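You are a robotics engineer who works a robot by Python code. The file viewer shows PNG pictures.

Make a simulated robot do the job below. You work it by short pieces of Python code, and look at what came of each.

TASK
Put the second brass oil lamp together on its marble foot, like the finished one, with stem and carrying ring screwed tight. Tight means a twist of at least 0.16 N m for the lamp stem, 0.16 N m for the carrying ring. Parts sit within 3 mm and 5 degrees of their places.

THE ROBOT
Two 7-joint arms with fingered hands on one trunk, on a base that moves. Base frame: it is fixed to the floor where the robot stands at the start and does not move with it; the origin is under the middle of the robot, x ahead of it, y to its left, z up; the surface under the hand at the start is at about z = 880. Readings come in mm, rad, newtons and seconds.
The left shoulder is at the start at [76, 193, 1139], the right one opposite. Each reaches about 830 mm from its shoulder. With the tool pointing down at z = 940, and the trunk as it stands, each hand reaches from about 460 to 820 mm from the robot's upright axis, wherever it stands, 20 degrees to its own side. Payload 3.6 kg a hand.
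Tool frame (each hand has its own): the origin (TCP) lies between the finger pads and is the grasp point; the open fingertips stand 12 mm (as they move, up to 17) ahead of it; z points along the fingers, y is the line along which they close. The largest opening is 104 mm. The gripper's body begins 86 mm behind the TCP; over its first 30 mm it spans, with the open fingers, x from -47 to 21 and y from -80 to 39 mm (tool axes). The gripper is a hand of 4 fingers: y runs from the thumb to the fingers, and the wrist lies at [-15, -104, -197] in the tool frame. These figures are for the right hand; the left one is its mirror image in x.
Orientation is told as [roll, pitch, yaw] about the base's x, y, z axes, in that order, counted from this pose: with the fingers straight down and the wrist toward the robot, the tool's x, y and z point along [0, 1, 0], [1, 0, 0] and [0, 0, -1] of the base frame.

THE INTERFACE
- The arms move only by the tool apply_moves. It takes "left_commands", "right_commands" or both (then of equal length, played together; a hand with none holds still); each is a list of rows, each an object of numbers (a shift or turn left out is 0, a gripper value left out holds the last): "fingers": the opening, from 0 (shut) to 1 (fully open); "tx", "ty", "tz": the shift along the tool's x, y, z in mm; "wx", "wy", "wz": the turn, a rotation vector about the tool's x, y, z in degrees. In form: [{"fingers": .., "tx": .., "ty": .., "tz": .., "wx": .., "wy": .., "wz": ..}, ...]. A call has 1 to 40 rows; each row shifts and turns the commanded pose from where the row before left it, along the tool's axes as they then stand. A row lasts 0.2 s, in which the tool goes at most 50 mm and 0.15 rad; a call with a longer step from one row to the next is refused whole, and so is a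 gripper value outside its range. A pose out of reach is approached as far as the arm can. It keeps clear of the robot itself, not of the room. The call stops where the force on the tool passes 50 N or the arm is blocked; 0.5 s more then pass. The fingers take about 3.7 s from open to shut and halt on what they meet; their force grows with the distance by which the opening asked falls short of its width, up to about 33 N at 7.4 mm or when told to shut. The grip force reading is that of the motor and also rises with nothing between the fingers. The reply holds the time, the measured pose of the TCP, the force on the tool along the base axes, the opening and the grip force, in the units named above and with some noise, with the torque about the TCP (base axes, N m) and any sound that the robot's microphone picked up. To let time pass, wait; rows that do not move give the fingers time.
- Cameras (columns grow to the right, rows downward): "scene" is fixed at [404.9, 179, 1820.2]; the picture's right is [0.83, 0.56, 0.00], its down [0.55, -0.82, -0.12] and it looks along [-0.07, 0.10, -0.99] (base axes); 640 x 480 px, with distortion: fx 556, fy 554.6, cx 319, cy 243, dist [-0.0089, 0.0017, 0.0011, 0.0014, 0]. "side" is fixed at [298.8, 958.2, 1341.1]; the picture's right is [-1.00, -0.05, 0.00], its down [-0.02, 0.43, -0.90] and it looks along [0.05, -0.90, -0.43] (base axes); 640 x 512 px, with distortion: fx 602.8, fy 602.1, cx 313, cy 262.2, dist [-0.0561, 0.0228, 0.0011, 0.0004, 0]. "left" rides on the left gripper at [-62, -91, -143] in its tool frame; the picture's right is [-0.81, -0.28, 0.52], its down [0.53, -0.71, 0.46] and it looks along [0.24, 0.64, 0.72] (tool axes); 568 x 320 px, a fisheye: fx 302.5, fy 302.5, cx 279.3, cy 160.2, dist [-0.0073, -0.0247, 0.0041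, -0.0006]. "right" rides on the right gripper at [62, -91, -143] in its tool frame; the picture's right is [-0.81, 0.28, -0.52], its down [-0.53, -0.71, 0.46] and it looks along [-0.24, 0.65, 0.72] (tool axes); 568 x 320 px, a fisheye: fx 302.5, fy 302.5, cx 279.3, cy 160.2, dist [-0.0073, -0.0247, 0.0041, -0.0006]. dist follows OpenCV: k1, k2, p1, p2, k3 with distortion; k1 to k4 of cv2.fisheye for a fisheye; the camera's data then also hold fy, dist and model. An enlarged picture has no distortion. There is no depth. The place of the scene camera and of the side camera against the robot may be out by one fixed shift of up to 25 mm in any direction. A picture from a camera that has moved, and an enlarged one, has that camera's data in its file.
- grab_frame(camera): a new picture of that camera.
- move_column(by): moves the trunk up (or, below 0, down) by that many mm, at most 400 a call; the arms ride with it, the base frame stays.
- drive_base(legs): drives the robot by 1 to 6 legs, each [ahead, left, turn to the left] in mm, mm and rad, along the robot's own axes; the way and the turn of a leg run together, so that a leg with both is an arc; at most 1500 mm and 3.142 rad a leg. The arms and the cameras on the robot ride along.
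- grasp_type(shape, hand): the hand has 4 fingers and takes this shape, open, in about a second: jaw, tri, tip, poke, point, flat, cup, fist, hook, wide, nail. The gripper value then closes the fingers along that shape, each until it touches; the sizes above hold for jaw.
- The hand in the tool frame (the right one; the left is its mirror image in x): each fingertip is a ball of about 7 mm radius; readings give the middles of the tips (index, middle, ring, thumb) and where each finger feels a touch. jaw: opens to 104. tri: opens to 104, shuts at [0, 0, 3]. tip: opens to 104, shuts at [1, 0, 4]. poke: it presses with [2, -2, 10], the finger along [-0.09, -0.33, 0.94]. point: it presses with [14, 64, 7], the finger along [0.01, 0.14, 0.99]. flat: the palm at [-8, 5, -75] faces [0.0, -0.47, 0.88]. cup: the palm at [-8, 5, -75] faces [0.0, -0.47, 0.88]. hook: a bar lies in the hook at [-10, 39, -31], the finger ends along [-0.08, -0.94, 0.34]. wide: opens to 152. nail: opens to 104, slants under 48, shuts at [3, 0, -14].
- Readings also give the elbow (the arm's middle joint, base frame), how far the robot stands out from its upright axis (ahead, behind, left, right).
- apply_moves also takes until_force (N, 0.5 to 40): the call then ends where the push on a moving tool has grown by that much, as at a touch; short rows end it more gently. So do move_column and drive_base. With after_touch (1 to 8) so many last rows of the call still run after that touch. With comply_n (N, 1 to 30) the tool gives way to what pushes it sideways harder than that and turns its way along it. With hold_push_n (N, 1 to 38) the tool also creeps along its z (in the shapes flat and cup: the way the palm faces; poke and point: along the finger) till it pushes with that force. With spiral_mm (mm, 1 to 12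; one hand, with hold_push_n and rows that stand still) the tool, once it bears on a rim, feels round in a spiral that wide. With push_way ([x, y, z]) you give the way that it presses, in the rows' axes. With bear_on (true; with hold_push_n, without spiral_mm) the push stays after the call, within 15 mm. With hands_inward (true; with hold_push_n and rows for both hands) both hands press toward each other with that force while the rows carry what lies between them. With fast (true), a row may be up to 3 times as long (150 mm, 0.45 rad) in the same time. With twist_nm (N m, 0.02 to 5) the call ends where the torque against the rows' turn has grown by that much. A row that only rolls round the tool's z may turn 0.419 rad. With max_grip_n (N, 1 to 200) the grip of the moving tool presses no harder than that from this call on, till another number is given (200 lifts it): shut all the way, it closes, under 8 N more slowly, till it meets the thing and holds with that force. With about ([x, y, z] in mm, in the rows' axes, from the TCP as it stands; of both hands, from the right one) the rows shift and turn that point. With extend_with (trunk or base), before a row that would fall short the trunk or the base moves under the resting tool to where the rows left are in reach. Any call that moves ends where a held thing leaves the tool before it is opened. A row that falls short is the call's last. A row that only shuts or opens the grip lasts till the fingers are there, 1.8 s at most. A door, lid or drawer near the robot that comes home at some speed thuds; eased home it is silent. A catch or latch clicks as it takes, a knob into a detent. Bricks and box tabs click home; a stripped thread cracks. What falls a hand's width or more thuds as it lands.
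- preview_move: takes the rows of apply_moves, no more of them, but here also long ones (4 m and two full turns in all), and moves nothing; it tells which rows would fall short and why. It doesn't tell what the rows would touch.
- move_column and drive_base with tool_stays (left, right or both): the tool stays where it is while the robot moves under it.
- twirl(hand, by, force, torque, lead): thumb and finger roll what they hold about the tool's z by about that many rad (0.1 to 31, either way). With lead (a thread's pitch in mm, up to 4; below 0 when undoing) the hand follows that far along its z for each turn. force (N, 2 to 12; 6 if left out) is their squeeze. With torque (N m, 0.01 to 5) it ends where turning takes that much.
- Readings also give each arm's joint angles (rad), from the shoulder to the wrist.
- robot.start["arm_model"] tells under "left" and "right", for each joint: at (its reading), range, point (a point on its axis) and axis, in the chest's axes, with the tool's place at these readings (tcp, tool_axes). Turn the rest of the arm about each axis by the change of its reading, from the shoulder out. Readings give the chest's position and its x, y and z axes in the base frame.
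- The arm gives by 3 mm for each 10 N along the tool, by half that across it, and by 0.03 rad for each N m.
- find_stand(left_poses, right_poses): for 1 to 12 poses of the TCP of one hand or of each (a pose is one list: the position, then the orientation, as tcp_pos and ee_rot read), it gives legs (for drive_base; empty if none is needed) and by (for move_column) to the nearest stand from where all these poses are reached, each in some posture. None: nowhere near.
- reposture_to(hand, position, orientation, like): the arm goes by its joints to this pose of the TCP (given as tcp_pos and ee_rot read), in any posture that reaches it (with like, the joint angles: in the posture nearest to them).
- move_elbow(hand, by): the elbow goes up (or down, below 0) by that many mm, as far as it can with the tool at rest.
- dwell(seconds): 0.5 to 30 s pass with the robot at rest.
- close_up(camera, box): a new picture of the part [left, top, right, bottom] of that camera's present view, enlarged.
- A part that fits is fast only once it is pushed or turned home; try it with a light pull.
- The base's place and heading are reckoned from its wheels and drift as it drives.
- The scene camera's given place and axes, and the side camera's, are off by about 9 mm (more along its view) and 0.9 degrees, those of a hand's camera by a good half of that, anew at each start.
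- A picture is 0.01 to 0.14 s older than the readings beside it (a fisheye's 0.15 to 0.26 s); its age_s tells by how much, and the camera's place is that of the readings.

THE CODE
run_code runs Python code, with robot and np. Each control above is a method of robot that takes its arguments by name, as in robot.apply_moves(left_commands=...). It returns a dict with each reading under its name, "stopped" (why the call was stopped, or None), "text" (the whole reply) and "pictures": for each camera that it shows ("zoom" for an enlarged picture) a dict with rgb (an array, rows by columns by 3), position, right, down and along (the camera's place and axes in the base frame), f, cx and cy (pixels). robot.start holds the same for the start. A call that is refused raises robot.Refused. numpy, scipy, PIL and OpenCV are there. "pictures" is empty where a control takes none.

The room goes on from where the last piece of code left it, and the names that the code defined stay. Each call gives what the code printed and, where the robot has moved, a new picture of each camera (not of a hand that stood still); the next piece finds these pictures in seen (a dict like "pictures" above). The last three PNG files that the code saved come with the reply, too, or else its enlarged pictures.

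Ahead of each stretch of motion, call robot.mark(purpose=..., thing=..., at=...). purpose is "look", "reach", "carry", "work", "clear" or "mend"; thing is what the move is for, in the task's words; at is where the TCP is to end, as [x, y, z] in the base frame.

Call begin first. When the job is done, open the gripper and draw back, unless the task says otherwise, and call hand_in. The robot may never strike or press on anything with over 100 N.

Request:
begin()

```text
The code runs in /workdir/runs/start0.
time_s: 0.0
left_tcp_pos: [319.8, 458.4, 1209.2]
left_ee_rot: [0.002, -0.001, 0.002]
left_ft_force: [-0.2, -0.5, 0.1]
left_moment: [0.01, -0.01, 0.0]
left_gripper_width: 103.9
left_gripper_force: 0.0
left_shape: jaw
left_fingertips: [[-5.6, 58.4, 3.4], [10.9, 59.4, 4.0], [28.0, 60.2, 0.5], [-0.1, -59.2, 1.8]]
left_joint angles: [0.133, 1.525, 1.489, 1.827, 1.669, -2.009, 0.234]
left_elbow: [83.4, 506.0, 1149.6]
right_tcp_pos: [354.1, 26.7, 1130.3]
right_ee_rot: [-0.001, -0.001, -0.003]
right_ft_force: [0.0, 0.4, -0.4]
right_moment: [0.01, 0.01, 0.0]
right_gripper_width: 103.6
right_gripper_force: 0.1
right_shape: jaw
right_fingertips: [[6.1, 58.1, 2.9], [-11.2, 58.9, 4.1], [-28.3, 58.5, -0.2], [0.0, -59.1, 1.8]]
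right_joint angles: [2.463, 0.258, -1.148, 2.183, -1.606, 2.011, -1.283]
right_elbow: [357.6, -244.1, 1260.8]
trunk travel left (down, up): [-372.0, 164.0]
robot x, y, heading: [-0.3, -2.3, -0.002]
stands out: [436.0, 267.0, 575.0, 318.0]
chest position: [59.0, -0.3, 1148.0]
chest axes: [[0.8635, 0.0, -0.5043], [0.0, 1.0, 0.0], [0.5043, 0.0, 0.8635]]
at 0 s; pictures: scene, right, left, side
```

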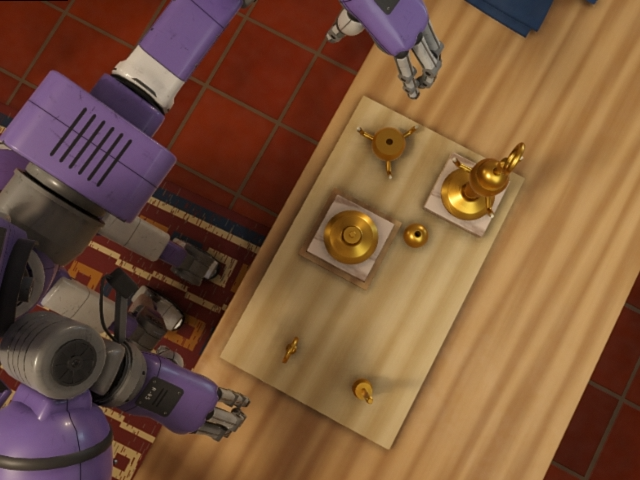

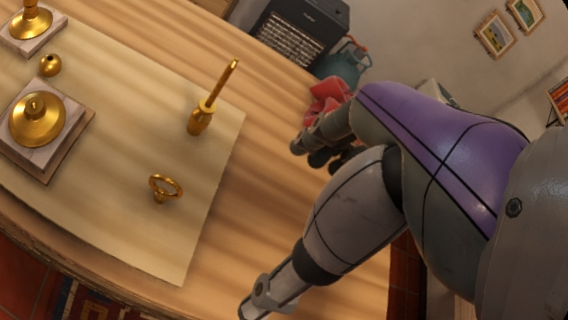

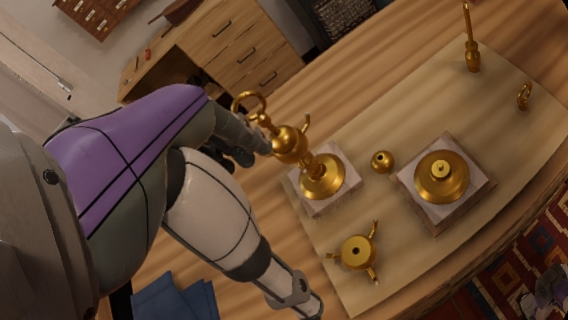

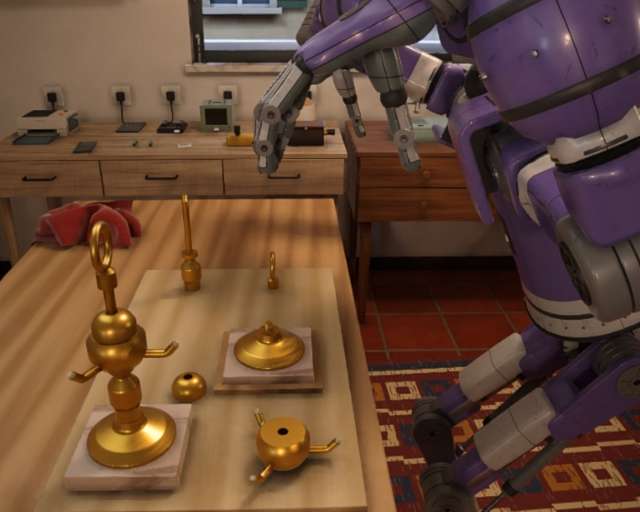

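```python
from PIL import Image
import cv2, json
print(robot.start.keys())
print(robot.start['text'])
for k,v in robot.start['pictures'].items():
    print(k,{a:(b if a!='rgb' else b.shape) for a,b in v.items()})
print(robot.start['arm_model'])
def cu(cam,box,name):
    r=robot.close_up(camera=cam,box=box)
    p=r['pictures']['zoom']
    Image.fromarray(p['rgb']).save(name)
    return p
p1=cu('side',[40,210,240,500],'a.png')
p2=cu('side',[150,180,310,300],'b.png')
p3=cu('side',[160,300,360,500],'c.png')
print({a:(b if a!='rgb' else b.shape) for a,b in p1.items()})
```

```text
dict_keys(['stopped', 'text', 'time_s', 'left_tcp_pos', 'left_ee_rot', 'left_ft_force', 'left_moment', 'left_gripper_width', 'left_gripper_force', 'left_shape', 'left_fingertips', 'left_joint angles', 'left_elbow', 'right_tcp_pos', 'right_ee_rot', 'right_ft_force', 'right_moment', 'right_gripper_width', 'right_gripper_force', 'right_shape', 'right_fingertips', 'right_joint angles', 'right_elbow', 'trunk travel left (down, up)', 'robot x, y, heading', 'stands out', 'chest position', 'chest axes', 'pictures', 'arm_model'])
time_s: 0.0
left_tcp_pos: [319.8, 458.4, 1209.2]
left_ee_rot: [0.002, -0.001, 0.002]
left_ft_force: [-0.2, -0.5, 0.1]
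left_moment: [0.01, -0.01, 0.0]
left_gripper_width: 103.9
left_gripper_force: 0.0
left_shape: jaw
left_fingertips: [[-5.6, 58.4, 3.4], [10.9, 59.4, 4.0], [28.0, 60.2, 0.5], [-0.1, -59.2, 1.8]]
left_joint angles: [0.133, 1.525, 1.489, 1.827, 1.669, -2.009, 0.234]
left_elbow: [83.4, 506.0, 1149.6]
right_tcp_pos: [354.1, 26.7, 1130.3]
right_ee_rot: [-0.001, -0.001, -0.003]
right_ft_force: [0.0, 0.4, -0.4]
right_moment: [0.01, 0.01, 0.0]
right_gripper_width: 103.6
right_gripper_force: 0.1
right_shape: jaw
right_fingertips: [[6.1, 58.1, 2.9], [-11.2, 58.9, 4.1], [-28.3, 58.5, -0.2], [0.0, -59.1, 1.8]]
right_joint angles: [2.463, 0.258, -1.148, 2.183, -1.606, 2.011, -1.283]
right_elbow: [357.6, -244.1, 1260.8]
trunk travel left (down, up): [-372.0, 164.0]
robot x, y, heading: [-0.3, -2.3, -0.002]
stands out: [436.0, 267.0, 575.0, 318.0]
chest position: [59.0, -0.3, 1148.0]
chest axes: [[0.8635, 0.0, -0.5043], [0.0, 1.0, 0.0], [0.5043, 0.0, 0.8635]]
scene {'position': array([ 404.9,  179. , 1820.2]), 'right': array([0.8296, 0.5584, 0.    ]), 'down': array([ 0.5545, -0.8238, -0.1183]), 'along': array([-0.066 ,  0.0981, -0.993 ]), 'f': 556.0, 'cx': 319.0, 'cy': 243.0, 'fy': 554.6, 'dist': array([-0.0089,  0.0017,  0.0011,  0.0014,  0.    ]), 'model': 'radial', 'age_s': 0.101, 'rgb': (480, 640, 3)}
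right {'position': array([ 264.1,   90.3, 1274.6]), 'right': array([ 0.275 , -0.8102,  0.5176]), 'down': array([-0.7145, -0.5325, -0.4539]), 'along': array([ 0.6434, -0.2449, -0.7253]), 'f': 302.5, 'cx': 279.3, 'cy': 160.2, 'fy': 302.5, 'dist': array([-0.0073, -0.0247,  0.0041, -0.0006]), 'model': 'fisheye', 'age_s': 0.197, 'rgb': (320, 568, 3)}
left {'position': array([ 227.6,  396. , 1352.6]), 'right': array([-0.2761, -0.8101, -0.5172]), 'down': array([-0.7126,  0.5337, -0.4554]), 'along': array([ 0.6449,  0.2428, -0.7246]), 'f': 302.5, 'cx': 279.3, 'cy': 160.2, 'fy': 302.5, 'dist': array([-0.0073, -0.0247,  0.0041, -0.0006]), 'model': 'fisheye', 'age_s': 0.159, 'rgb': (320, 568, 3)}
side {'position': array([ 298.8,  958.2, 1341.1]), 'right': array([-0.9986, -0.0523,  0.    ]), 'down': array([-0.0228,  0.4344, -0.9004]), 'along': array([ 0.0471, -0.8992, -0.435 ]), 'f': 602.8, 'cx': 313.0, 'cy': 262.2, 'fy': 602.1, 'dist': array([-0.0561,  0.0228,  0.0011,  0.0004,  0.    ]), 'model': 'radial', 'age_s': 0.103, 'rgb': (512, 640, 3)}
{'left': {'at': [0.13334, 1.52542, 1.48929, 1.82719, 1.66801, -2.00922, 0.23318], 'range': [[-1.15192, 2.96706], [-0.40143, 2.56563], [-2.56563, 2.56563], [0.03491, 2.51327], [-2.86234, 2.86234], [-2.00713, 2.00713], [-3.00197, 3.00197]], 'point': [[20.0, 124.6, 0.0], [20.0, 192.6, 0.0], [20.6, 286.1, -4.2], [20.4, 505.6, 15.1], [15.4, 514.8, 111.2], [5.3, 473.7, 302.4], [56.1, 473.7, 281.2]], 'axis': [[0.0, -1.0, 0.0], [0.9911, 0.0, 0.133], [-0.006, -0.999, 0.0449], [0.9986, -0.0037, 0.0518], [0.0515, 0.2097, -0.9764], [-0.0896, -0.9728, -0.2137], [-0.9224, 0.0002, 0.3862]], 'slides': [False, False, False, False, False, False, False], 'tcp': [195.0, 458.7, 184.7], 'tool_axes': [[0.0004, 1.0, 0.0005], [0.8635, -0.0006, 0.5043], [0.5043, 0.0003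, -0.8635]]}, 'right': {'at': [2.46214, 0.25796, -1.14825, 2.18341, -1.60588, 2.00992, -1.28212], 'range': [[-1.15192, 2.96706], [-0.40143, 2.56563], [-2.56563, 2.56563], [0.03491, 2.51327], [-2.86234, 2.86234], [-2.00713, 2.00713], [-3.00197, 3.00197]], 'point': [[20.0, -124.6, 0.0], [20.0, -192.6, 0.0], [76.9, -216.5, 70.4], [204.5, -246.5, 247.5], [170.9, -157.8, 266.0], [74.8, 12.3, 251.6], [125.5, 12.2, 230.3]], 'axis': [[0.0, -1.0, 0.0], [0.7779, 0.0, -0.6284], [0.6076, -0.2551, 0.7522], [-0.7752, -0.3965, 0.4918], [-0.4908, 0.8682, -0.0736], [-0.3703, -0.2843, -0.8843], [0.9225, -0.001, -0.386]], 'slides': [False, False, False, False, False, False, False], 'tcp': [264.5, 27.1, 133.9], 'tool_axes': [[0.0011, 1.0, -0.0001], [0.8634, -0.0009, 0.5045], [0.5045, -0.0006, -0.8634]]}}
{'position': array([ 298.8,  958.2, 1341.1]), 'right': array([-0.9986, -0.0523,  0.    ]), 'down': array([-0.0228,  0.4344, -0.9004]), 'along': array([ 0.0471, -0.8992, -0.435 ]), 'f': 1045.9, 'cx': 584.4, 'cy': 92.0, 'age_s': 0.103, 'rgb': (512, 640, 3)}
at 0 s; pictures: a.png, b.png, c.png
```

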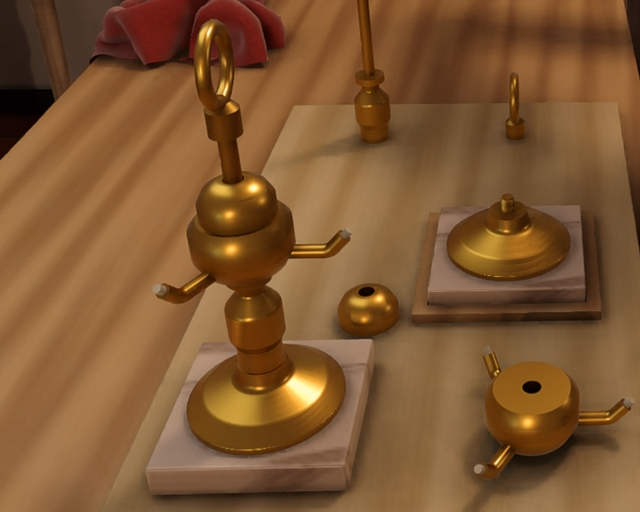

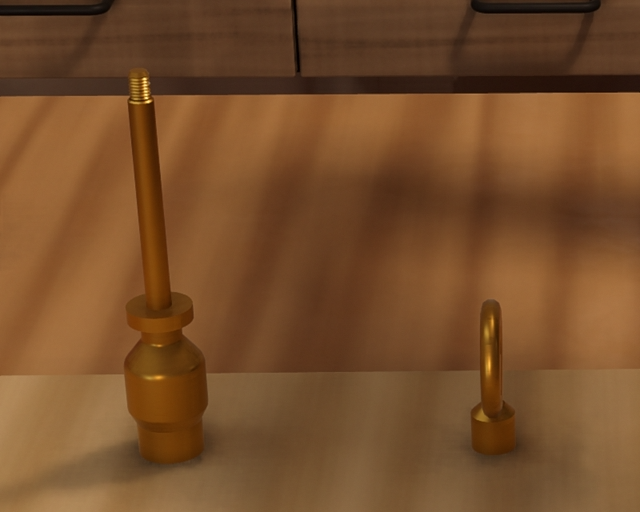

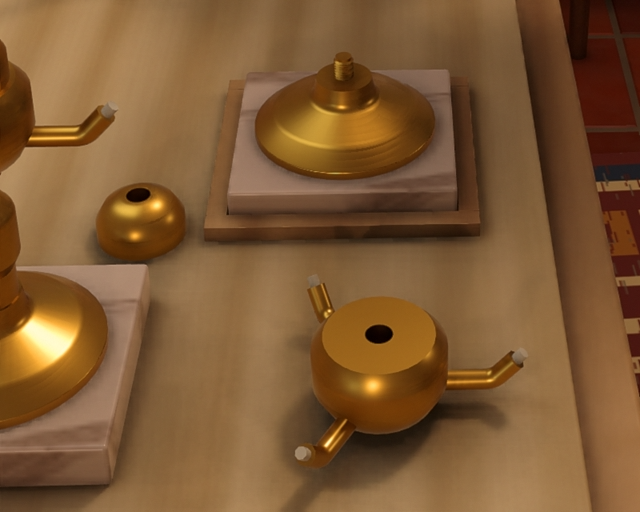

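```python
q1=cu('scene',[340,105,540,255],'a.png')
q2=cu('scene',[290,180,440,292],'b.png')
q3=cu('scene',[270,320,390,410],'c.png')
```

```text
at 0 s; pictures: a.png, b.png, c.png
```

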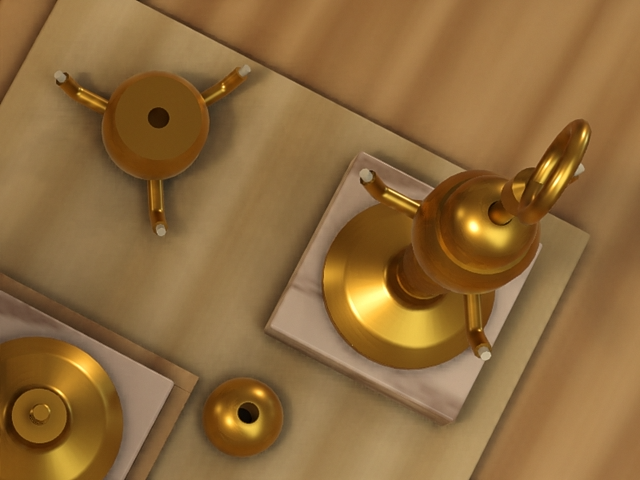

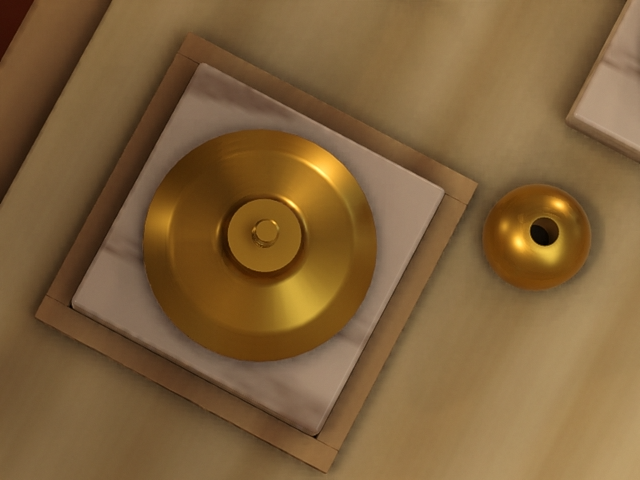

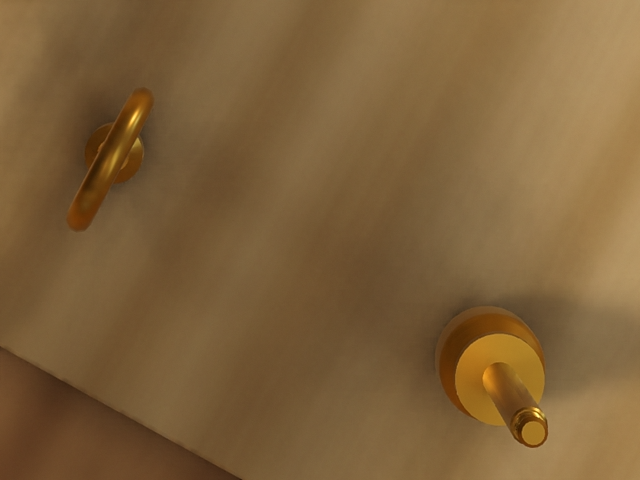

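```python
def ray(p,u,v):
    f=p['f']; fy=p.get('fy',f)
    if 'dist' in p and p.get('model')=='fisheye':
        K=np.array([[f,0,p['cx']],[0,fy,p['cy']],[0,0,1.]])
        xy=cv2.fisheye.undistortPoints(np.array([[[u,v]]],float),K,np.array(p['dist'],float))[0,0]
    elif 'dist' in p:
        K=np.array([[f,0,p['cx']],[0,fy,p['cy']],[0,0,1.]])
        xy=cv2.undistortPoints(np.array([[[u,v]]],float),K,np.array(p['dist'],float))[0,0]
    else:
        xy=np.array([(u-p['cx'])/f,(v-p['cy'])/fy])
    d=xy[0]*np.array(p['right'])+xy[1]*np.array(p['down'])+np.array(p['along'])
    return np.array(p['position'],float),d/np.linalg.norm(d)
def atz(p,u,v,z):
    o,d=ray(p,u,v); return o+d*(z-o[2])/d[2]
def tri(rs):
    A=np.zeros((3,3));b=np.zeros(3)
    for o,d in rs:
        M=np.eye(3)-np.outer(d,d);A+=M;b+=M@o
    x=np.linalg.solve(A,b)
    return x,[float(np.linalg.norm(np.cross(x-o,d))) for o,d in rs]
def proj(p,X):
    X=np.array(X,float)-p['position']
    c=np.array([X@p['right'],X@p['down'],X@p['along']])
    f=p['f'];fy=p.get('fy',f)
    K=np.array([[f,0,p['cx']],[0,fy,p['cy']],[0,0,1.]])
    if 'dist' in p and p.get('model')=='fisheye':
        return cv2.fisheye.projectPoints(c.reshape(1,1,3),np.zeros(3),np.zeros(3),K,np.array(p['dist'],float))[0].ravel()
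    if 'dist' in p:
        return cv2.projectPoints(c.reshape(1,1,3),np.zeros(3),np.zeros(3),K,np.array(p['dist'],float))[0].ravel()
    return np.array([p['cx']+f*c[0]/c[2],p['cy']+fy*c[1]/c[2]])
np.set_printoptions(precision=2,suppress=True,linewidth=150)
print('stud',tri([ray(q2,266,231),ray(p3,343,57)]))
print('lid',tri([ray(q2,544,231),ray(p3,138,194)]))
print('font',tri([ray(q1,158,117),ray(p3,378,334)]))
print('stem top',tri([ray(q3,533,432),ray(p2,139,72)]))
print('ring top',tri([ray(q3,108,163),ray(p2,490,302)]))
r1=cu('right',[0,40,130,190],'a.png')
r2=cu('right',[130,50,270,215],'b.png')
r3=cu('left',[310,120,510,300],'c.png')
```

```text
stud (array([385.82, 308.26, 940.64]), [3.438582388713864, 3.4385823887136997])
lid (array([475.84, 375.02, 902.47]), [4.478386250901345, 4.478386250901386])
font (array([350.92, 477.74, 914.  ]), [4.645838281619701, 4.645838281619823])
stem top (array([ 534.  ,  114.65, 1041.84]), [1.74014977473658, 1.740149774736332])
ring top (array([405.68, 101.08, 943.9 ]), [2.194355135998189, 2.194355135998112])
at 0 s; pictures: a.png, b.png, c.png
```

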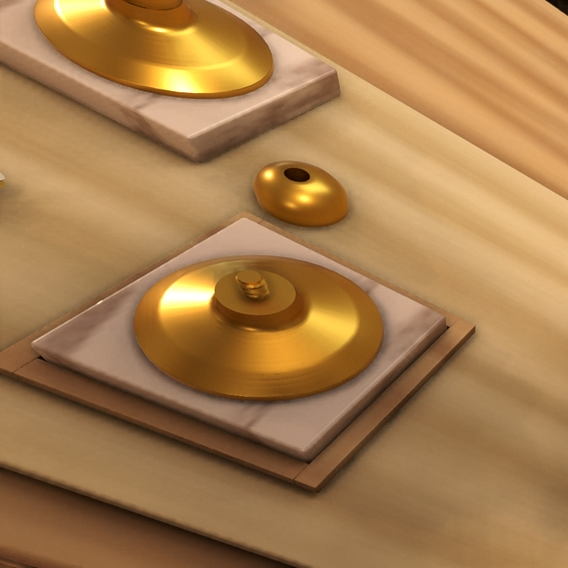

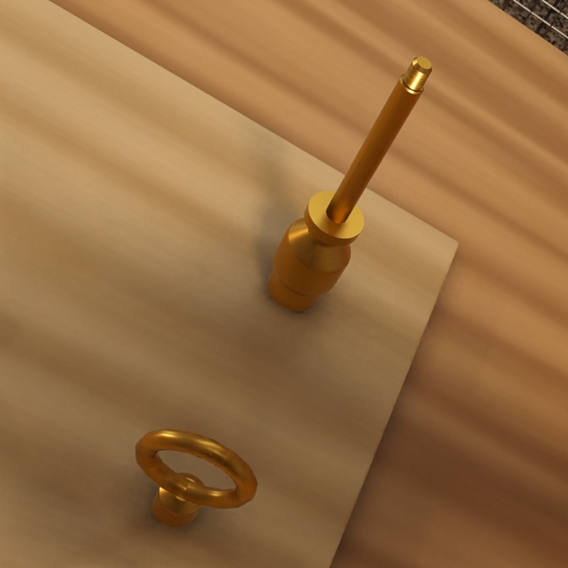

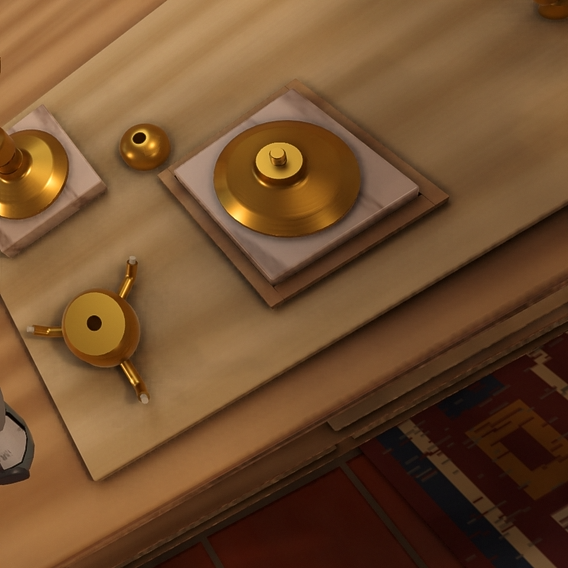

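```python
print('stud',tri([ray(r1,248,277),ray(r3,278,153)]))
print('lid',tri([ray(r1,296,175),ray(r3,139,137)]))
r4=cu('left',[430,0,568,130],'a.png')
r5=cu('left',[220,80,380,230],'b.png')
p4=cu('side',[240,40,440,190],'c.png')
```

```text
stud (array([408.05, 308.85, 954.14]), [0.7022660895159386, 0.7022660895159573])
lid (array([498.37, 374.64, 915.3 ]), [0.3728864845054715, 0.37288648450542555])
at 0 s; pictures: a.png, b.png, c.png
```

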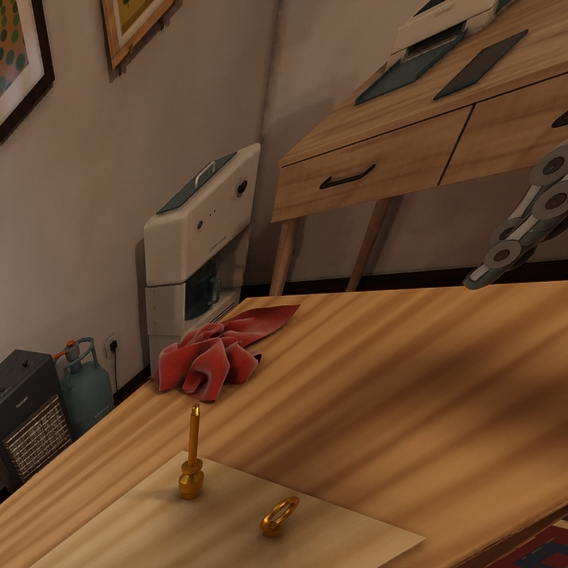

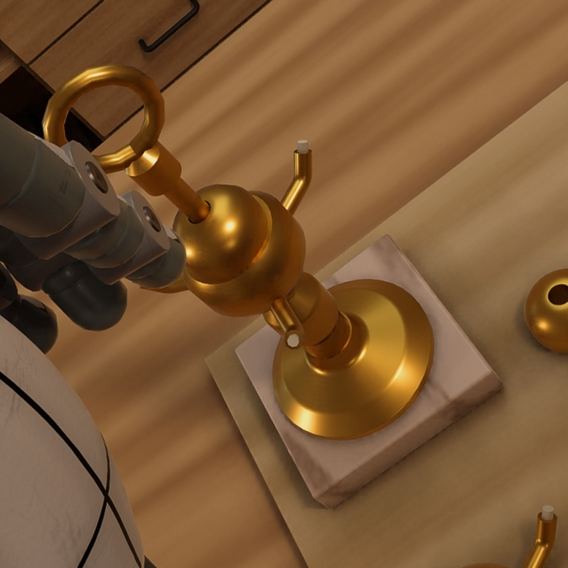

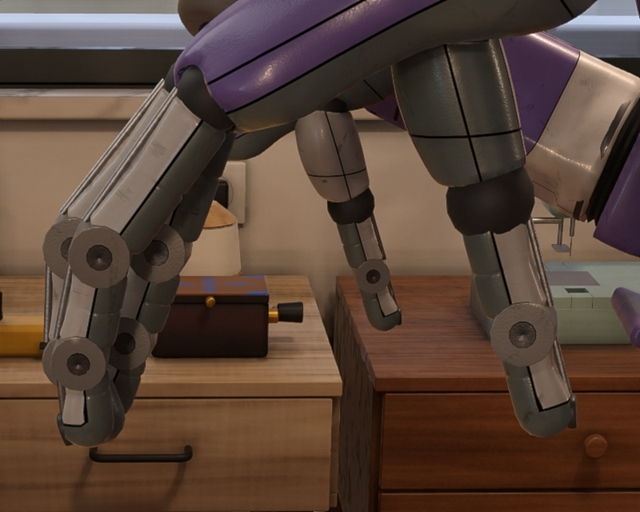

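```python
from scipy.optimize import least_squares
from scipy.spatial.transform import Rotation as Rot
S=robot.start['pictures']
R0=np.array([[0,1,0],[1,0,0],[0,0,-1.]]).T
def Rof(rpy): return Rot.from_euler('xyz',rpy).as_matrix()@R0
def rpyof(R): return Rot.from_matrix(R@R0.T).as_euler('xyz')
st=robot.start
def tips(st,h):
    return np.array(st[h+'_tcp_pos'])+np.array(st[h+'_fingertips'])@Rof(st[h+'_ee_rot']).T
print(tips(st,'left'),tips(st,'right'))
obs={ # name: list of (cam,pic,u,v)
'stud':[('scene',q2,266,231),('side',p3,343,57),('right',r1,248,277),('left',r3,278,153)],
'lid':[('scene',q2,544,231),('side',p3,138,194),('right',r1,296,175),('left',r3,139,137)],
'font':[('scene',q1,158,117),('side',p3,378,334),('left',r3,94,323)],
'stemtop':[('scene',q3,533,432),('side',p2,139,72),('right',r2,422,64),('left',r4,196,406)],
'sp1':[('scene',q1,60,77),('side',p3,520,356),('left',r3,145,399)],
'sp2':[('scene',q1,246,69),('side',p3,301,453),('left',r3,30,329)],
'sp3':[('scene',q1,161,231),('side',p3,313,279),('left',r3,133,260)],
'frA':[('scene',q2,190,33),('side',p3,480,222),('left',r3,274,305)],
'frB':[('scene',q2,478,184),('side',p3,205,228),('left',r3,159,174),('right',r1,243,211)],
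'frC':[('scene',q2,328,473),('side',p3,230,80),('left',r3,296,80),('right',r1,475,326)],
'frD':[('scene',q2,36,316),('side',p3,468,77),('left',r3,448,198),('right',r1,315,488)],
'bdA':[('scene',S['scene'],363,95),('left',r3,95,480),('side',S['side'],366,508)],
'bdC':[('scene',S['scene'],390,449),('right',r2,458,242),('side',p1,293,105),('left',r4,184,451)],
'bdD':[('scene',S['scene'],220,357),('right',S['right'],182,285),('side',p1,617,102),('left',r4,425,539)],
'bdB':[('scene',q1,589,233),('left',r5,205,361)],
'fsp1':[('scene',q1,366,175),('side',p1,346,233),('left',r5,293,341)],
'fsp2':[('scene',q1,485,354),('left',r5,303,144)],
'fsp3':[('scene',q1,580,169),('side',p1,159,289)],
'lthumb':[('side',p4,541,411)],
'rthumb':[('side',p4,385,318)],
}
known={'lthumb':tips(st,'left')[3],'rthumb':tips(st,'right')[3]}
cams=['scene','side','right','left']
def corr(p,c):
    q=dict(p); R=Rot.from_rotvec(c[3:]).as_matrix()
    q['position']=np.array(p['position'])+c[:3]
    for k in('right','down','along'): q[k]=R@np.array(p[k])
    return q
names=list(obs)
X0=[]
for n in names:
    X0.append(known[n] if n in known else tri([ray(p,u,v) for c,p,u,v in obs[n]])[0])
def res(x,verbose=False):
    C={c:x[6*i:6*i+6] for i,c in enumerate(cams)}; sh=x[24:27]; X=x[27:].reshape(-1,3)
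    r=[]
    for n,P in zip(names,X):
        for c,p,u,v in obs[n]:
            e=proj(corr(p,C[c]),P)-[u,v]; r+=list(e/1.2)
            if verbose: print(n,c,e)
        if n in known: r+=list((P-known[n])/2.)
    for c in cams:
        if c in('scene','side'): r+=list((C[c][:3]-sh)/6)+list(C[c][3:]/0.010)
        else: r+=list(C[c][:3]/3)+list(C[c][3:]/0.006)
    r+=list(sh/14)
    return np.array(r)
sol=least_squares(res,np.r_[np.zeros(27),np.ravel(X0)],x_scale='jac')
res(sol.x,True)
CC={c:sol.x[6*i:6*i+6] for i,c in enumerate(cams)}
for c in cams: print(c,CC[c][:3],np.degrees(CC[c][3:]))
PT=dict(zip(names,sol.x[27:].reshape(-1,3)))
for n in PT: print(n,PT[n])
```

```text
[[ 378.21  452.92 1205.85]
 [ 379.18  469.43 1205.28]
 [ 379.94  486.52 1208.82]
 [ 260.6   458.19 1207.34]] [[ 412.22   32.62 1127.45]
 [ 412.97   15.32 1126.27]
 [ 412.51   -1.78 1130.59]
 [ 295.     26.88 1128.44]]
stud scene [ 0.79 -0.02]
stud side [ 0.6  -0.43]
stud right [0.16 0.38]
stud left [0.05 0.4 ]
lid scene [0.67 0.5 ]
lid side [0.57 0.03]
lid right [-0.15 -0.45]
lid left [0.75 0.73]
font scene [0.77 0.21]
font side [ 0.48 -0.04]
font left [0.26 0.08]
stemtop scene [-0.11  0.31]
stemtop side [-0.07 -0.08]
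stemtop right [-0.47 -0.2 ]
stemtop left [0.4  0.38]
sp1 scene [-0.24 -0.38]
sp1 side [-0.37  0.04]
sp1 left [ 0.29 -0.04]
sp2 scene [-0.01  0.28]
sp2 side [0.23 0.04]
sp2 left [-0.48 -0.11]
sp3 scene [-0.05 -0.33]
sp3 side [0.11 0.19]
sp3 left [ 0.21 -0.76]
frA scene [-0.94  0.41]
frA side [-0.74 -0.3 ]
frA left [-1.26  1.04]
frB scene [-0.39 -0.35]
frB side [-0.47 -0.45]
frB left [-0.76  0.94]
frB right [0.51 0.26]
frC scene [-0.29 -0.13]
frC side [0.14 0.51]
frC left [-0.1  -0.93]
frC right [ 0.02 -0.27]
frD scene [ 0.29 -0.36]
frD side [-0.56  0.41]
frD left [ 1.05 -0.44]
frD right [-0.18 -0.05]
bdA scene [0.6  0.76]
bdA left [-0.05  0.44]
bdA side [-0.11 -0.17]
bdC scene [-0.7   0.75]
bdC right [ 0.18 -0.22]
bdC side [0.91 0.39]
bdC left [-1.58 -0.19]
bdD scene [ 0.52 -0.29]
bdD right [-0.21  1.44]
bdD side [-0.49 -0.27]
bdD left [-0.24 -0.2 ]
bdB scene [-0.03  0.04]
bdB left [-0.06  0.02]
fsp1 scene [ 0.29 -0.59]
fsp1 side [0.6 0.6]
fsp1 left [ 0.3  -0.83]
fsp2 scene [ 0.04 -0.04]
fsp2 left [ 0.06 -0.01]
fsp3 scene [-0.82 -0.19]
fsp3 side [-0.89 -0.15]
lthumb side [ 0.09 -0.  ]
rthumb side [-0.06 -0.14]
scene [16.13  0.37 16.67] [-0.02 -0.49 -0.31]
side [15.49 -3.6   9.58] [-0.14  0.24  0.41]
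right [-1.5   1.8  -0.75] [-0.21 -0.04 -0.  ]
left [-0.51 -1.99  2.11] [0.2  0.09 0.15]
stud [406.85 308.64 953.95]
lid [497.1  374.72 914.73]
font [371.98 478.33 928.11]
stemtop [ 555.79  113.11 1052.93]
sp1 [314.85 472.13 914.3 ]
sp2 [395.93 530.83 915.34]
sp3 [405.83 431.12 915.3 ]
frA [336.05 366.17 900.08]
frB [465.63 379.19 900.16]
frC [478.63 249.53 899.72]
frD [348.43 237.54 899.63]
bdA [286.29 536.21 888.69]
bdC [652.33  51.54 892.06]
bdD [335.89  21.94 892.15]
bdB [600.92 567.02 889.86]
fsp1 [ 473.1   475.96 1029.17]
fsp2 [ 563.88  434.21 1029.83]
fsp3 [ 554.56  533.31 1030.07]
lthumb [ 261.57  458.1  1207.26]
rthumb [ 294.64   27.07 1127.66]
at 0 s; pictures: none, as the robot has not moved
```

```python
def cuc(cam,box,name=None):
    r=robot.close_up(camera=cam,box=[float(b) for b in box]); p=r['pictures']['zoom']
    if name: Image.fromarray(p['rgb']).save(name)
    return corr(p,CC[cam]) if cam in('scene','side') else p
s1=cuc('side',[125,188,260,296],'a.png')
s2=cuc('side',[220,230,327,315],'b.png')
s3=cuc('side',[30,215,205,355],'c.png')
```

```text
at 0 s; pictures: a.png, b.png, c.png
```

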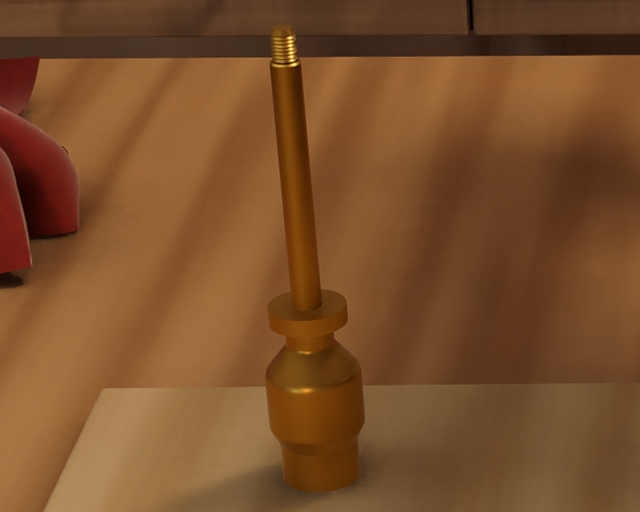

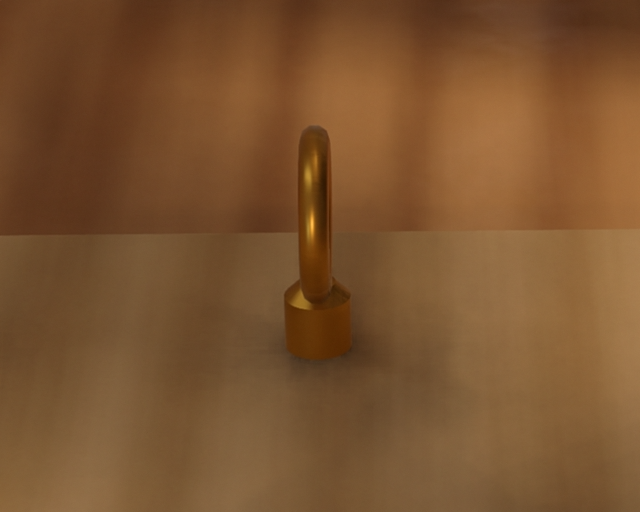

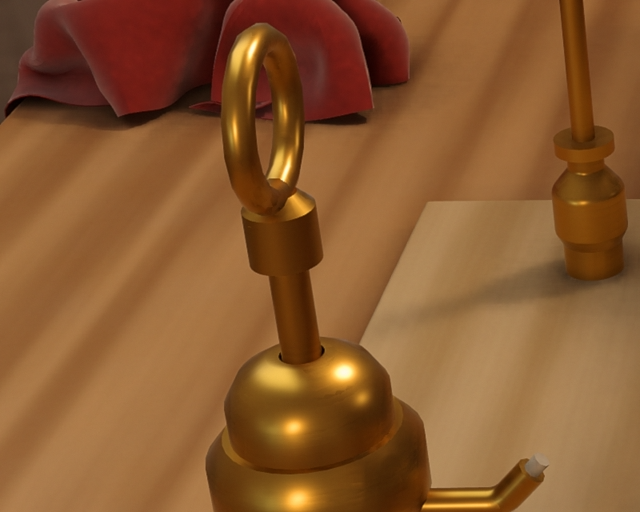

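```python
s4=cuc('side',[215,305,322,390],'a.png')
s5=cuc('side',[135,345,242,430],'b.png')
s6=cuc('side',[238,402,345,487],'c.png')
```

```text
at 0 s; pictures: a.png, b.png, c.png
```

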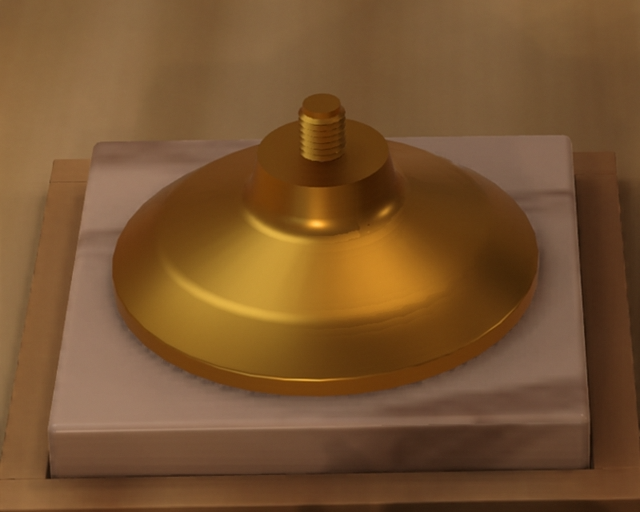

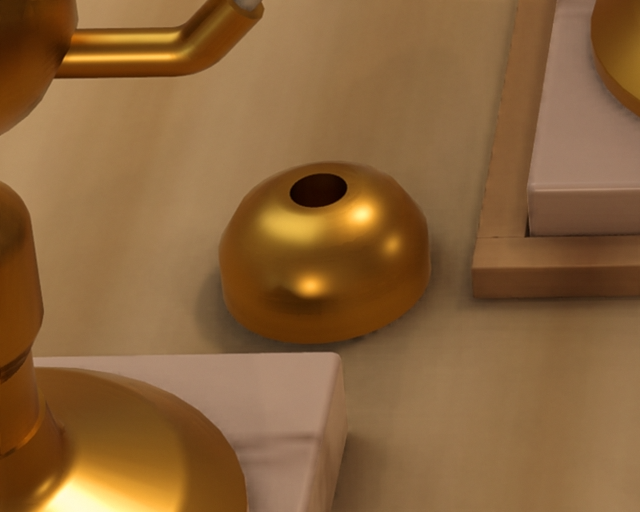

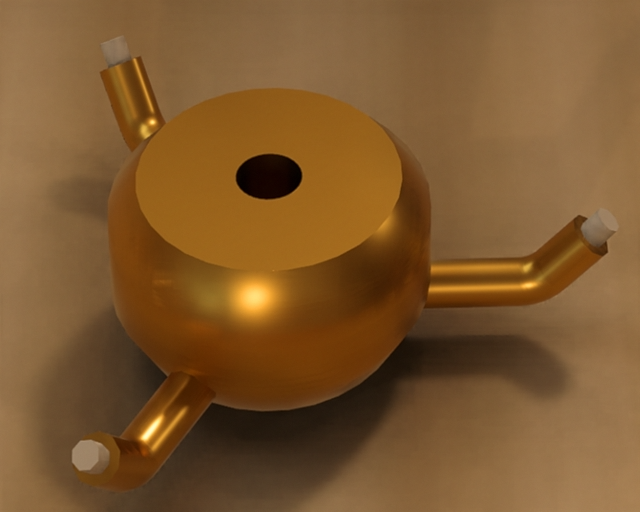

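```python
def prof(p,axis,L,Rr):
    # silhouette points left/right -> z, diameter
    out=[]
    for (u,v) in (L,Rr):
        o,d=ray(p,u,v)
        n=np.array([axis[0]-o[0],axis[1]-o[1],0]);n/=np.linalg.norm(n)
        t=((np.array([axis[0],axis[1],0])-o)@n)/(d@n); out.append(o+t*d)
    a,b=out
    return 'c',(a+b)/2,'dia %.1f'%np.linalg.norm((a-b)[:2])
A=PT['stemtop']
for n,L,Rr in [('top',(272,31),(296,31)),('shoulder',(270,63),(301,63)),('rodbot',(293,303),(322,303)),('collar top',(267,305),(347,305)),('collar bot',(268,321),(348,321)),('neck',(286,342),(334,342)),('bulb top',(265,378),(362,376)),('bulb bot',(269,425),(365,423)),('low top',(281,440),(359,438)),('bottom',(284,476),(360,474))]:
    print('stem',n,*prof(s1,A,L,Rr))
A=PT['stud']
for n,L,Rr in [('top',(302,103),(340,103)),('thr',(299,112),(345,112)),('face',(258,152),(389,152)),('rim',(112,262),(539,256))]:
    print('foot',n,*prof(s4,A,L,Rr))
A=PT['lid']
for n,L,Rr in [('hole',(290,191),(347,189)),('wide',(219,258),(430,240)),('bot',(222,285),(431,268))]:
    print('lid',n,*prof(s5,A,L,Rr))
A=PT['font']
for n,L,Rr in [('hole',(236,176),(302,176)),('top',(136,177),(402,177)),('wide',(108,225),(431,215)),('wide2',(112,290),(431,280))]:
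    print('font',n,*prof(s6,A,L,Rr))
q3c=corr(q3,CC['scene']); r2c=corr(r2,CC['right'])
x,e=tri([ray(q3c,114,152),ray(s2,317,297),ray(r2c,181,493)]);print('ring hub top',x,e)
A=x
for n,L,Rr in [('top',(300,130),(328,130)),('mid',(299,210),(331,210)),('hubtop',(284,297),(351,296)),('hubbot',(286,345),(351,344))]:
    print('ring',n,*prof(s2,A,L,Rr))
print(atz(q3c,146,89,934),atz(q3c,74,231,934))
x,e=tri([ray(corr(q1,CC['scene']),500,213),ray(s3,302,352),ray(corr(r5,CC['left']),199,210)]);print('fin lid hole',x,e)
A=x
for n,L,Rr in [('top',(250,27),(272,27)),('hubtop',(241,207),(317,203)),('hubbot',(249,263),(323,258)),('rod',(274,300),(313,298)),('lid',(226,430),(396,418))]:
    print('fin',n,*prof(s3,A,L,Rr))
t1=cuc('scene',[250,318,330,378],'a.png')
t2=cuc('right',[135,160,195,220],'b.png')
t3=cuc('side',[165,186,205,218],'c.png')
```

```text
stem top c [ 555.57  113.04 1052.42] dia 7.4
stem shoulder c [ 556.01  113.17 1041.71] dia 9.7
stem rodbot c [556.11 113.2  957.46] dia 9.4
stem collar top c [556.29 113.25 956.75] dia 25.9
stem collar bot c [556.44 113.29 950.9 ] dia 26.0
stem neck c [556.46 113.3  943.16] dia 15.6
stem bulb top c [556.34 113.26 930.12] dia 31.9
stem bulb bot c [556.62 113.34 912.4 ] dia 31.8
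stem low top c [556.13 113.2  906.63] dia 25.9
stem bottom c [556.56 113.33 892.82] dia 25.4
foot top c [407.06 308.67 954.42] dia 8.0
foot thr c [406.92 308.65 952.2 ] dia 9.7
foot face c [406.85 308.64 942.29] dia 27.7
foot rim c [406.93 308.65 915.24] dia 91.8
lid hole c [497.23 374.76 914.3 ] dia 11.2
lid wide c [497.13 374.73 899.58] dia 42.1
lid bot c [497.3  374.78 892.67] dia 41.9
font hole c [371.78 478.31 928.19] dia 11.3
font top c [371.72 478.3  927.97] dia 45.7
font wide c [371.79 478.31 918.41] dia 55.9
font wide2 c [371.7  478.3  903.71] dia 55.8
ring hub top [427.13 100.3  906.94] [0.6279790136899311, 0.4941373124996046, 0.33867014797900685]
ring top c [427.2  100.31 956.19] dia 7.3
ring mid c [427.52 100.35 932.85] dia 8.5
ring hubtop c [427.48 100.34 907.04] dia 17.9
ring hubbot c [427.56 100.35 892.46] dia 17.5
[424.08 123.04 934.  ] [429.55  76.21 934.  ]
fin lid hole [ 529.89  481.04 1065.23] [0.11190470229780697, 0.055373975162326824, 0.08770123651572412]
fin top c [ 527.47  479.94 1155.47] dia 5.0
fin hubtop c [ 529.68  480.94 1107.82] dia 18.0
fin hubbot c [ 530.12  481.14 1092.16] dia 17.7
fin rod c [ 529.89  481.04 1080.95] dia 9.4
fin lid c [ 530.27  481.21 1043.43] dia 42.3
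at 0 s; pictures: a.png, b.png, c.png
```

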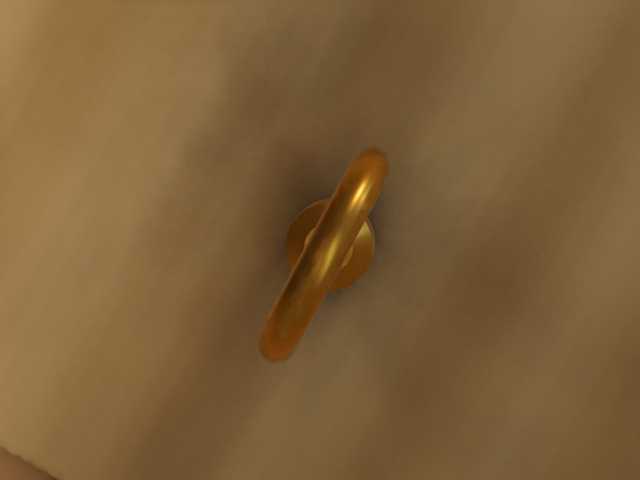

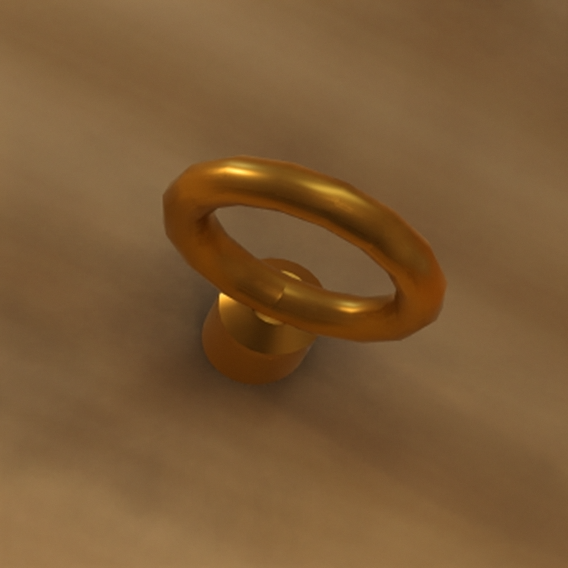

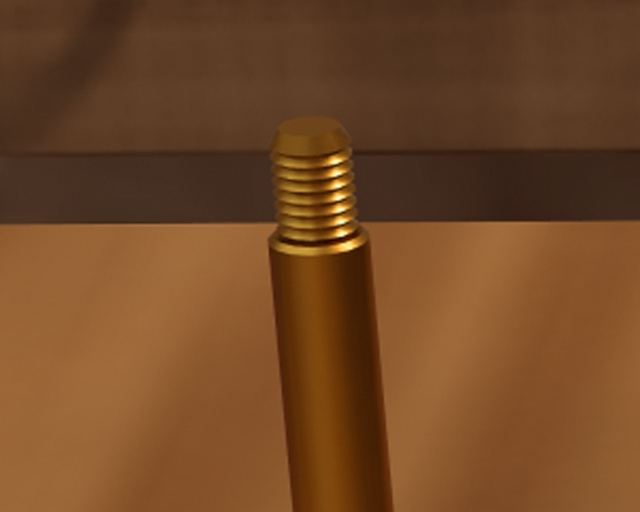

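```python
AM=robot.start['arm_model']
def fk(h,q,st,all=False):
    m=AM[h]; R=np.eye(3); t=np.zeros(3); pts=[]
    for i in range(7):
        p=np.array(m['point'][i]); a=np.array(m['axis'][i]); a=a/np.linalg.norm(a)
        pts.append(R@p+t)
        Ri=Rot.from_rotvec(a*(q[i]-m['at'][i])).as_matrix()
        t=R@(p-Ri@p)+t; R=R@Ri
    C=np.array(st['chest axes']).T; c=np.array(st['chest position'])
    P=C@(R@np.array(m['tcp'])+t)+c; Rt=C@R@np.array(m['tool_axes']).T
    if all: return P,Rt,np.array(pts)@C.T+c
    return P,Rt
def ik(h,P,R,q0,st):
    lo,hi=np.array(AM[h]['range']).T
    q0=np.clip(q0,lo+1e-3,hi-1e-3)
    def f(q):
        p,r=fk(h,q,st)
        return np.r_[p-P,200*Rot.from_matrix(r@R.T).as_rotvec(),0.5*(q-q0)]
    s=least_squares(f,q0,bounds=(lo,hi),max_nfev=60)
    return s.x,np.linalg.norm(s.fun[:6])
def Ryaw(d): return Rof([0,0,np.radians(d)])
FOOT=np.array([406.9,308.6])
for dy,dz in [(0,0),(200,0),(200,100),(300,100)]:
    s2_={'chest axes':st['chest axes'],'chest position':np.array(st['chest position'])+[0,dy,dz]}
    for h in('right','left'):
        for z in(1090,1150):
            ok=[]
            y0=40 if h=='right' else 0
            qm,e=ik(h,np.r_[FOOT,z],Ryaw(y0),np.array(st[h+'_joint angles']),s2_)
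            for sg in(1,-1):
                q=qm
                for y in range(y0,y0+sg*200,sg*10):
                    q,e=ik(h,np.r_[FOOT,z],Ryaw(y),q,s2_)
                    if e>1: break
                    ok.append(y)
            print(dy,dz,h,z,(min(ok),max(ok)) if ok else None)
def pose(p,y): return [float(p[0]),float(p[1]),float(p[2]),0,0,float(np.radians(y))]
print(robot.find_stand(right_poses=[pose([556,113,1030],60),pose([407,309,1110],90),pose([407,309,1085],0),pose([427,100,950],7),pose([407,309,1170],60),pose([407,309,1155],130),pose([407,309,1155],-50)],left_poses=[pose([372,478,915],-19),pose([407,309,1140],-19),pose([497,375,900],-45)])['text'])
```

```text
0 0 right 1090 (30, 70)
0 0 right 1150 (40, 70)
0 0 left 1090 (-190, 140)
0 0 left 1150 (-160, 130)
200 0 right 1090 (-100, 80)
200 0 right 1150 (-70, 80)
200 0 left 1090 (-170, 40)
200 0 left 1150 (-150, 40)
200 100 right 1090 (-150, 80)
200 100 right 1150 (-150, 80)
200 100 left 1090 (-170, 40)
200 100 left 1150 (-170, 40)
300 100 right 1090 (-150, 70)
300 100 right 1150 (-150, 70)
300 100 left 1090 None
300 100 left 1150 None
legs: [[0.0, 150.0, 0.0], [0.0, 0.0, 0.262]]
by: 100.0
at 0 s; pictures: scene, side
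```

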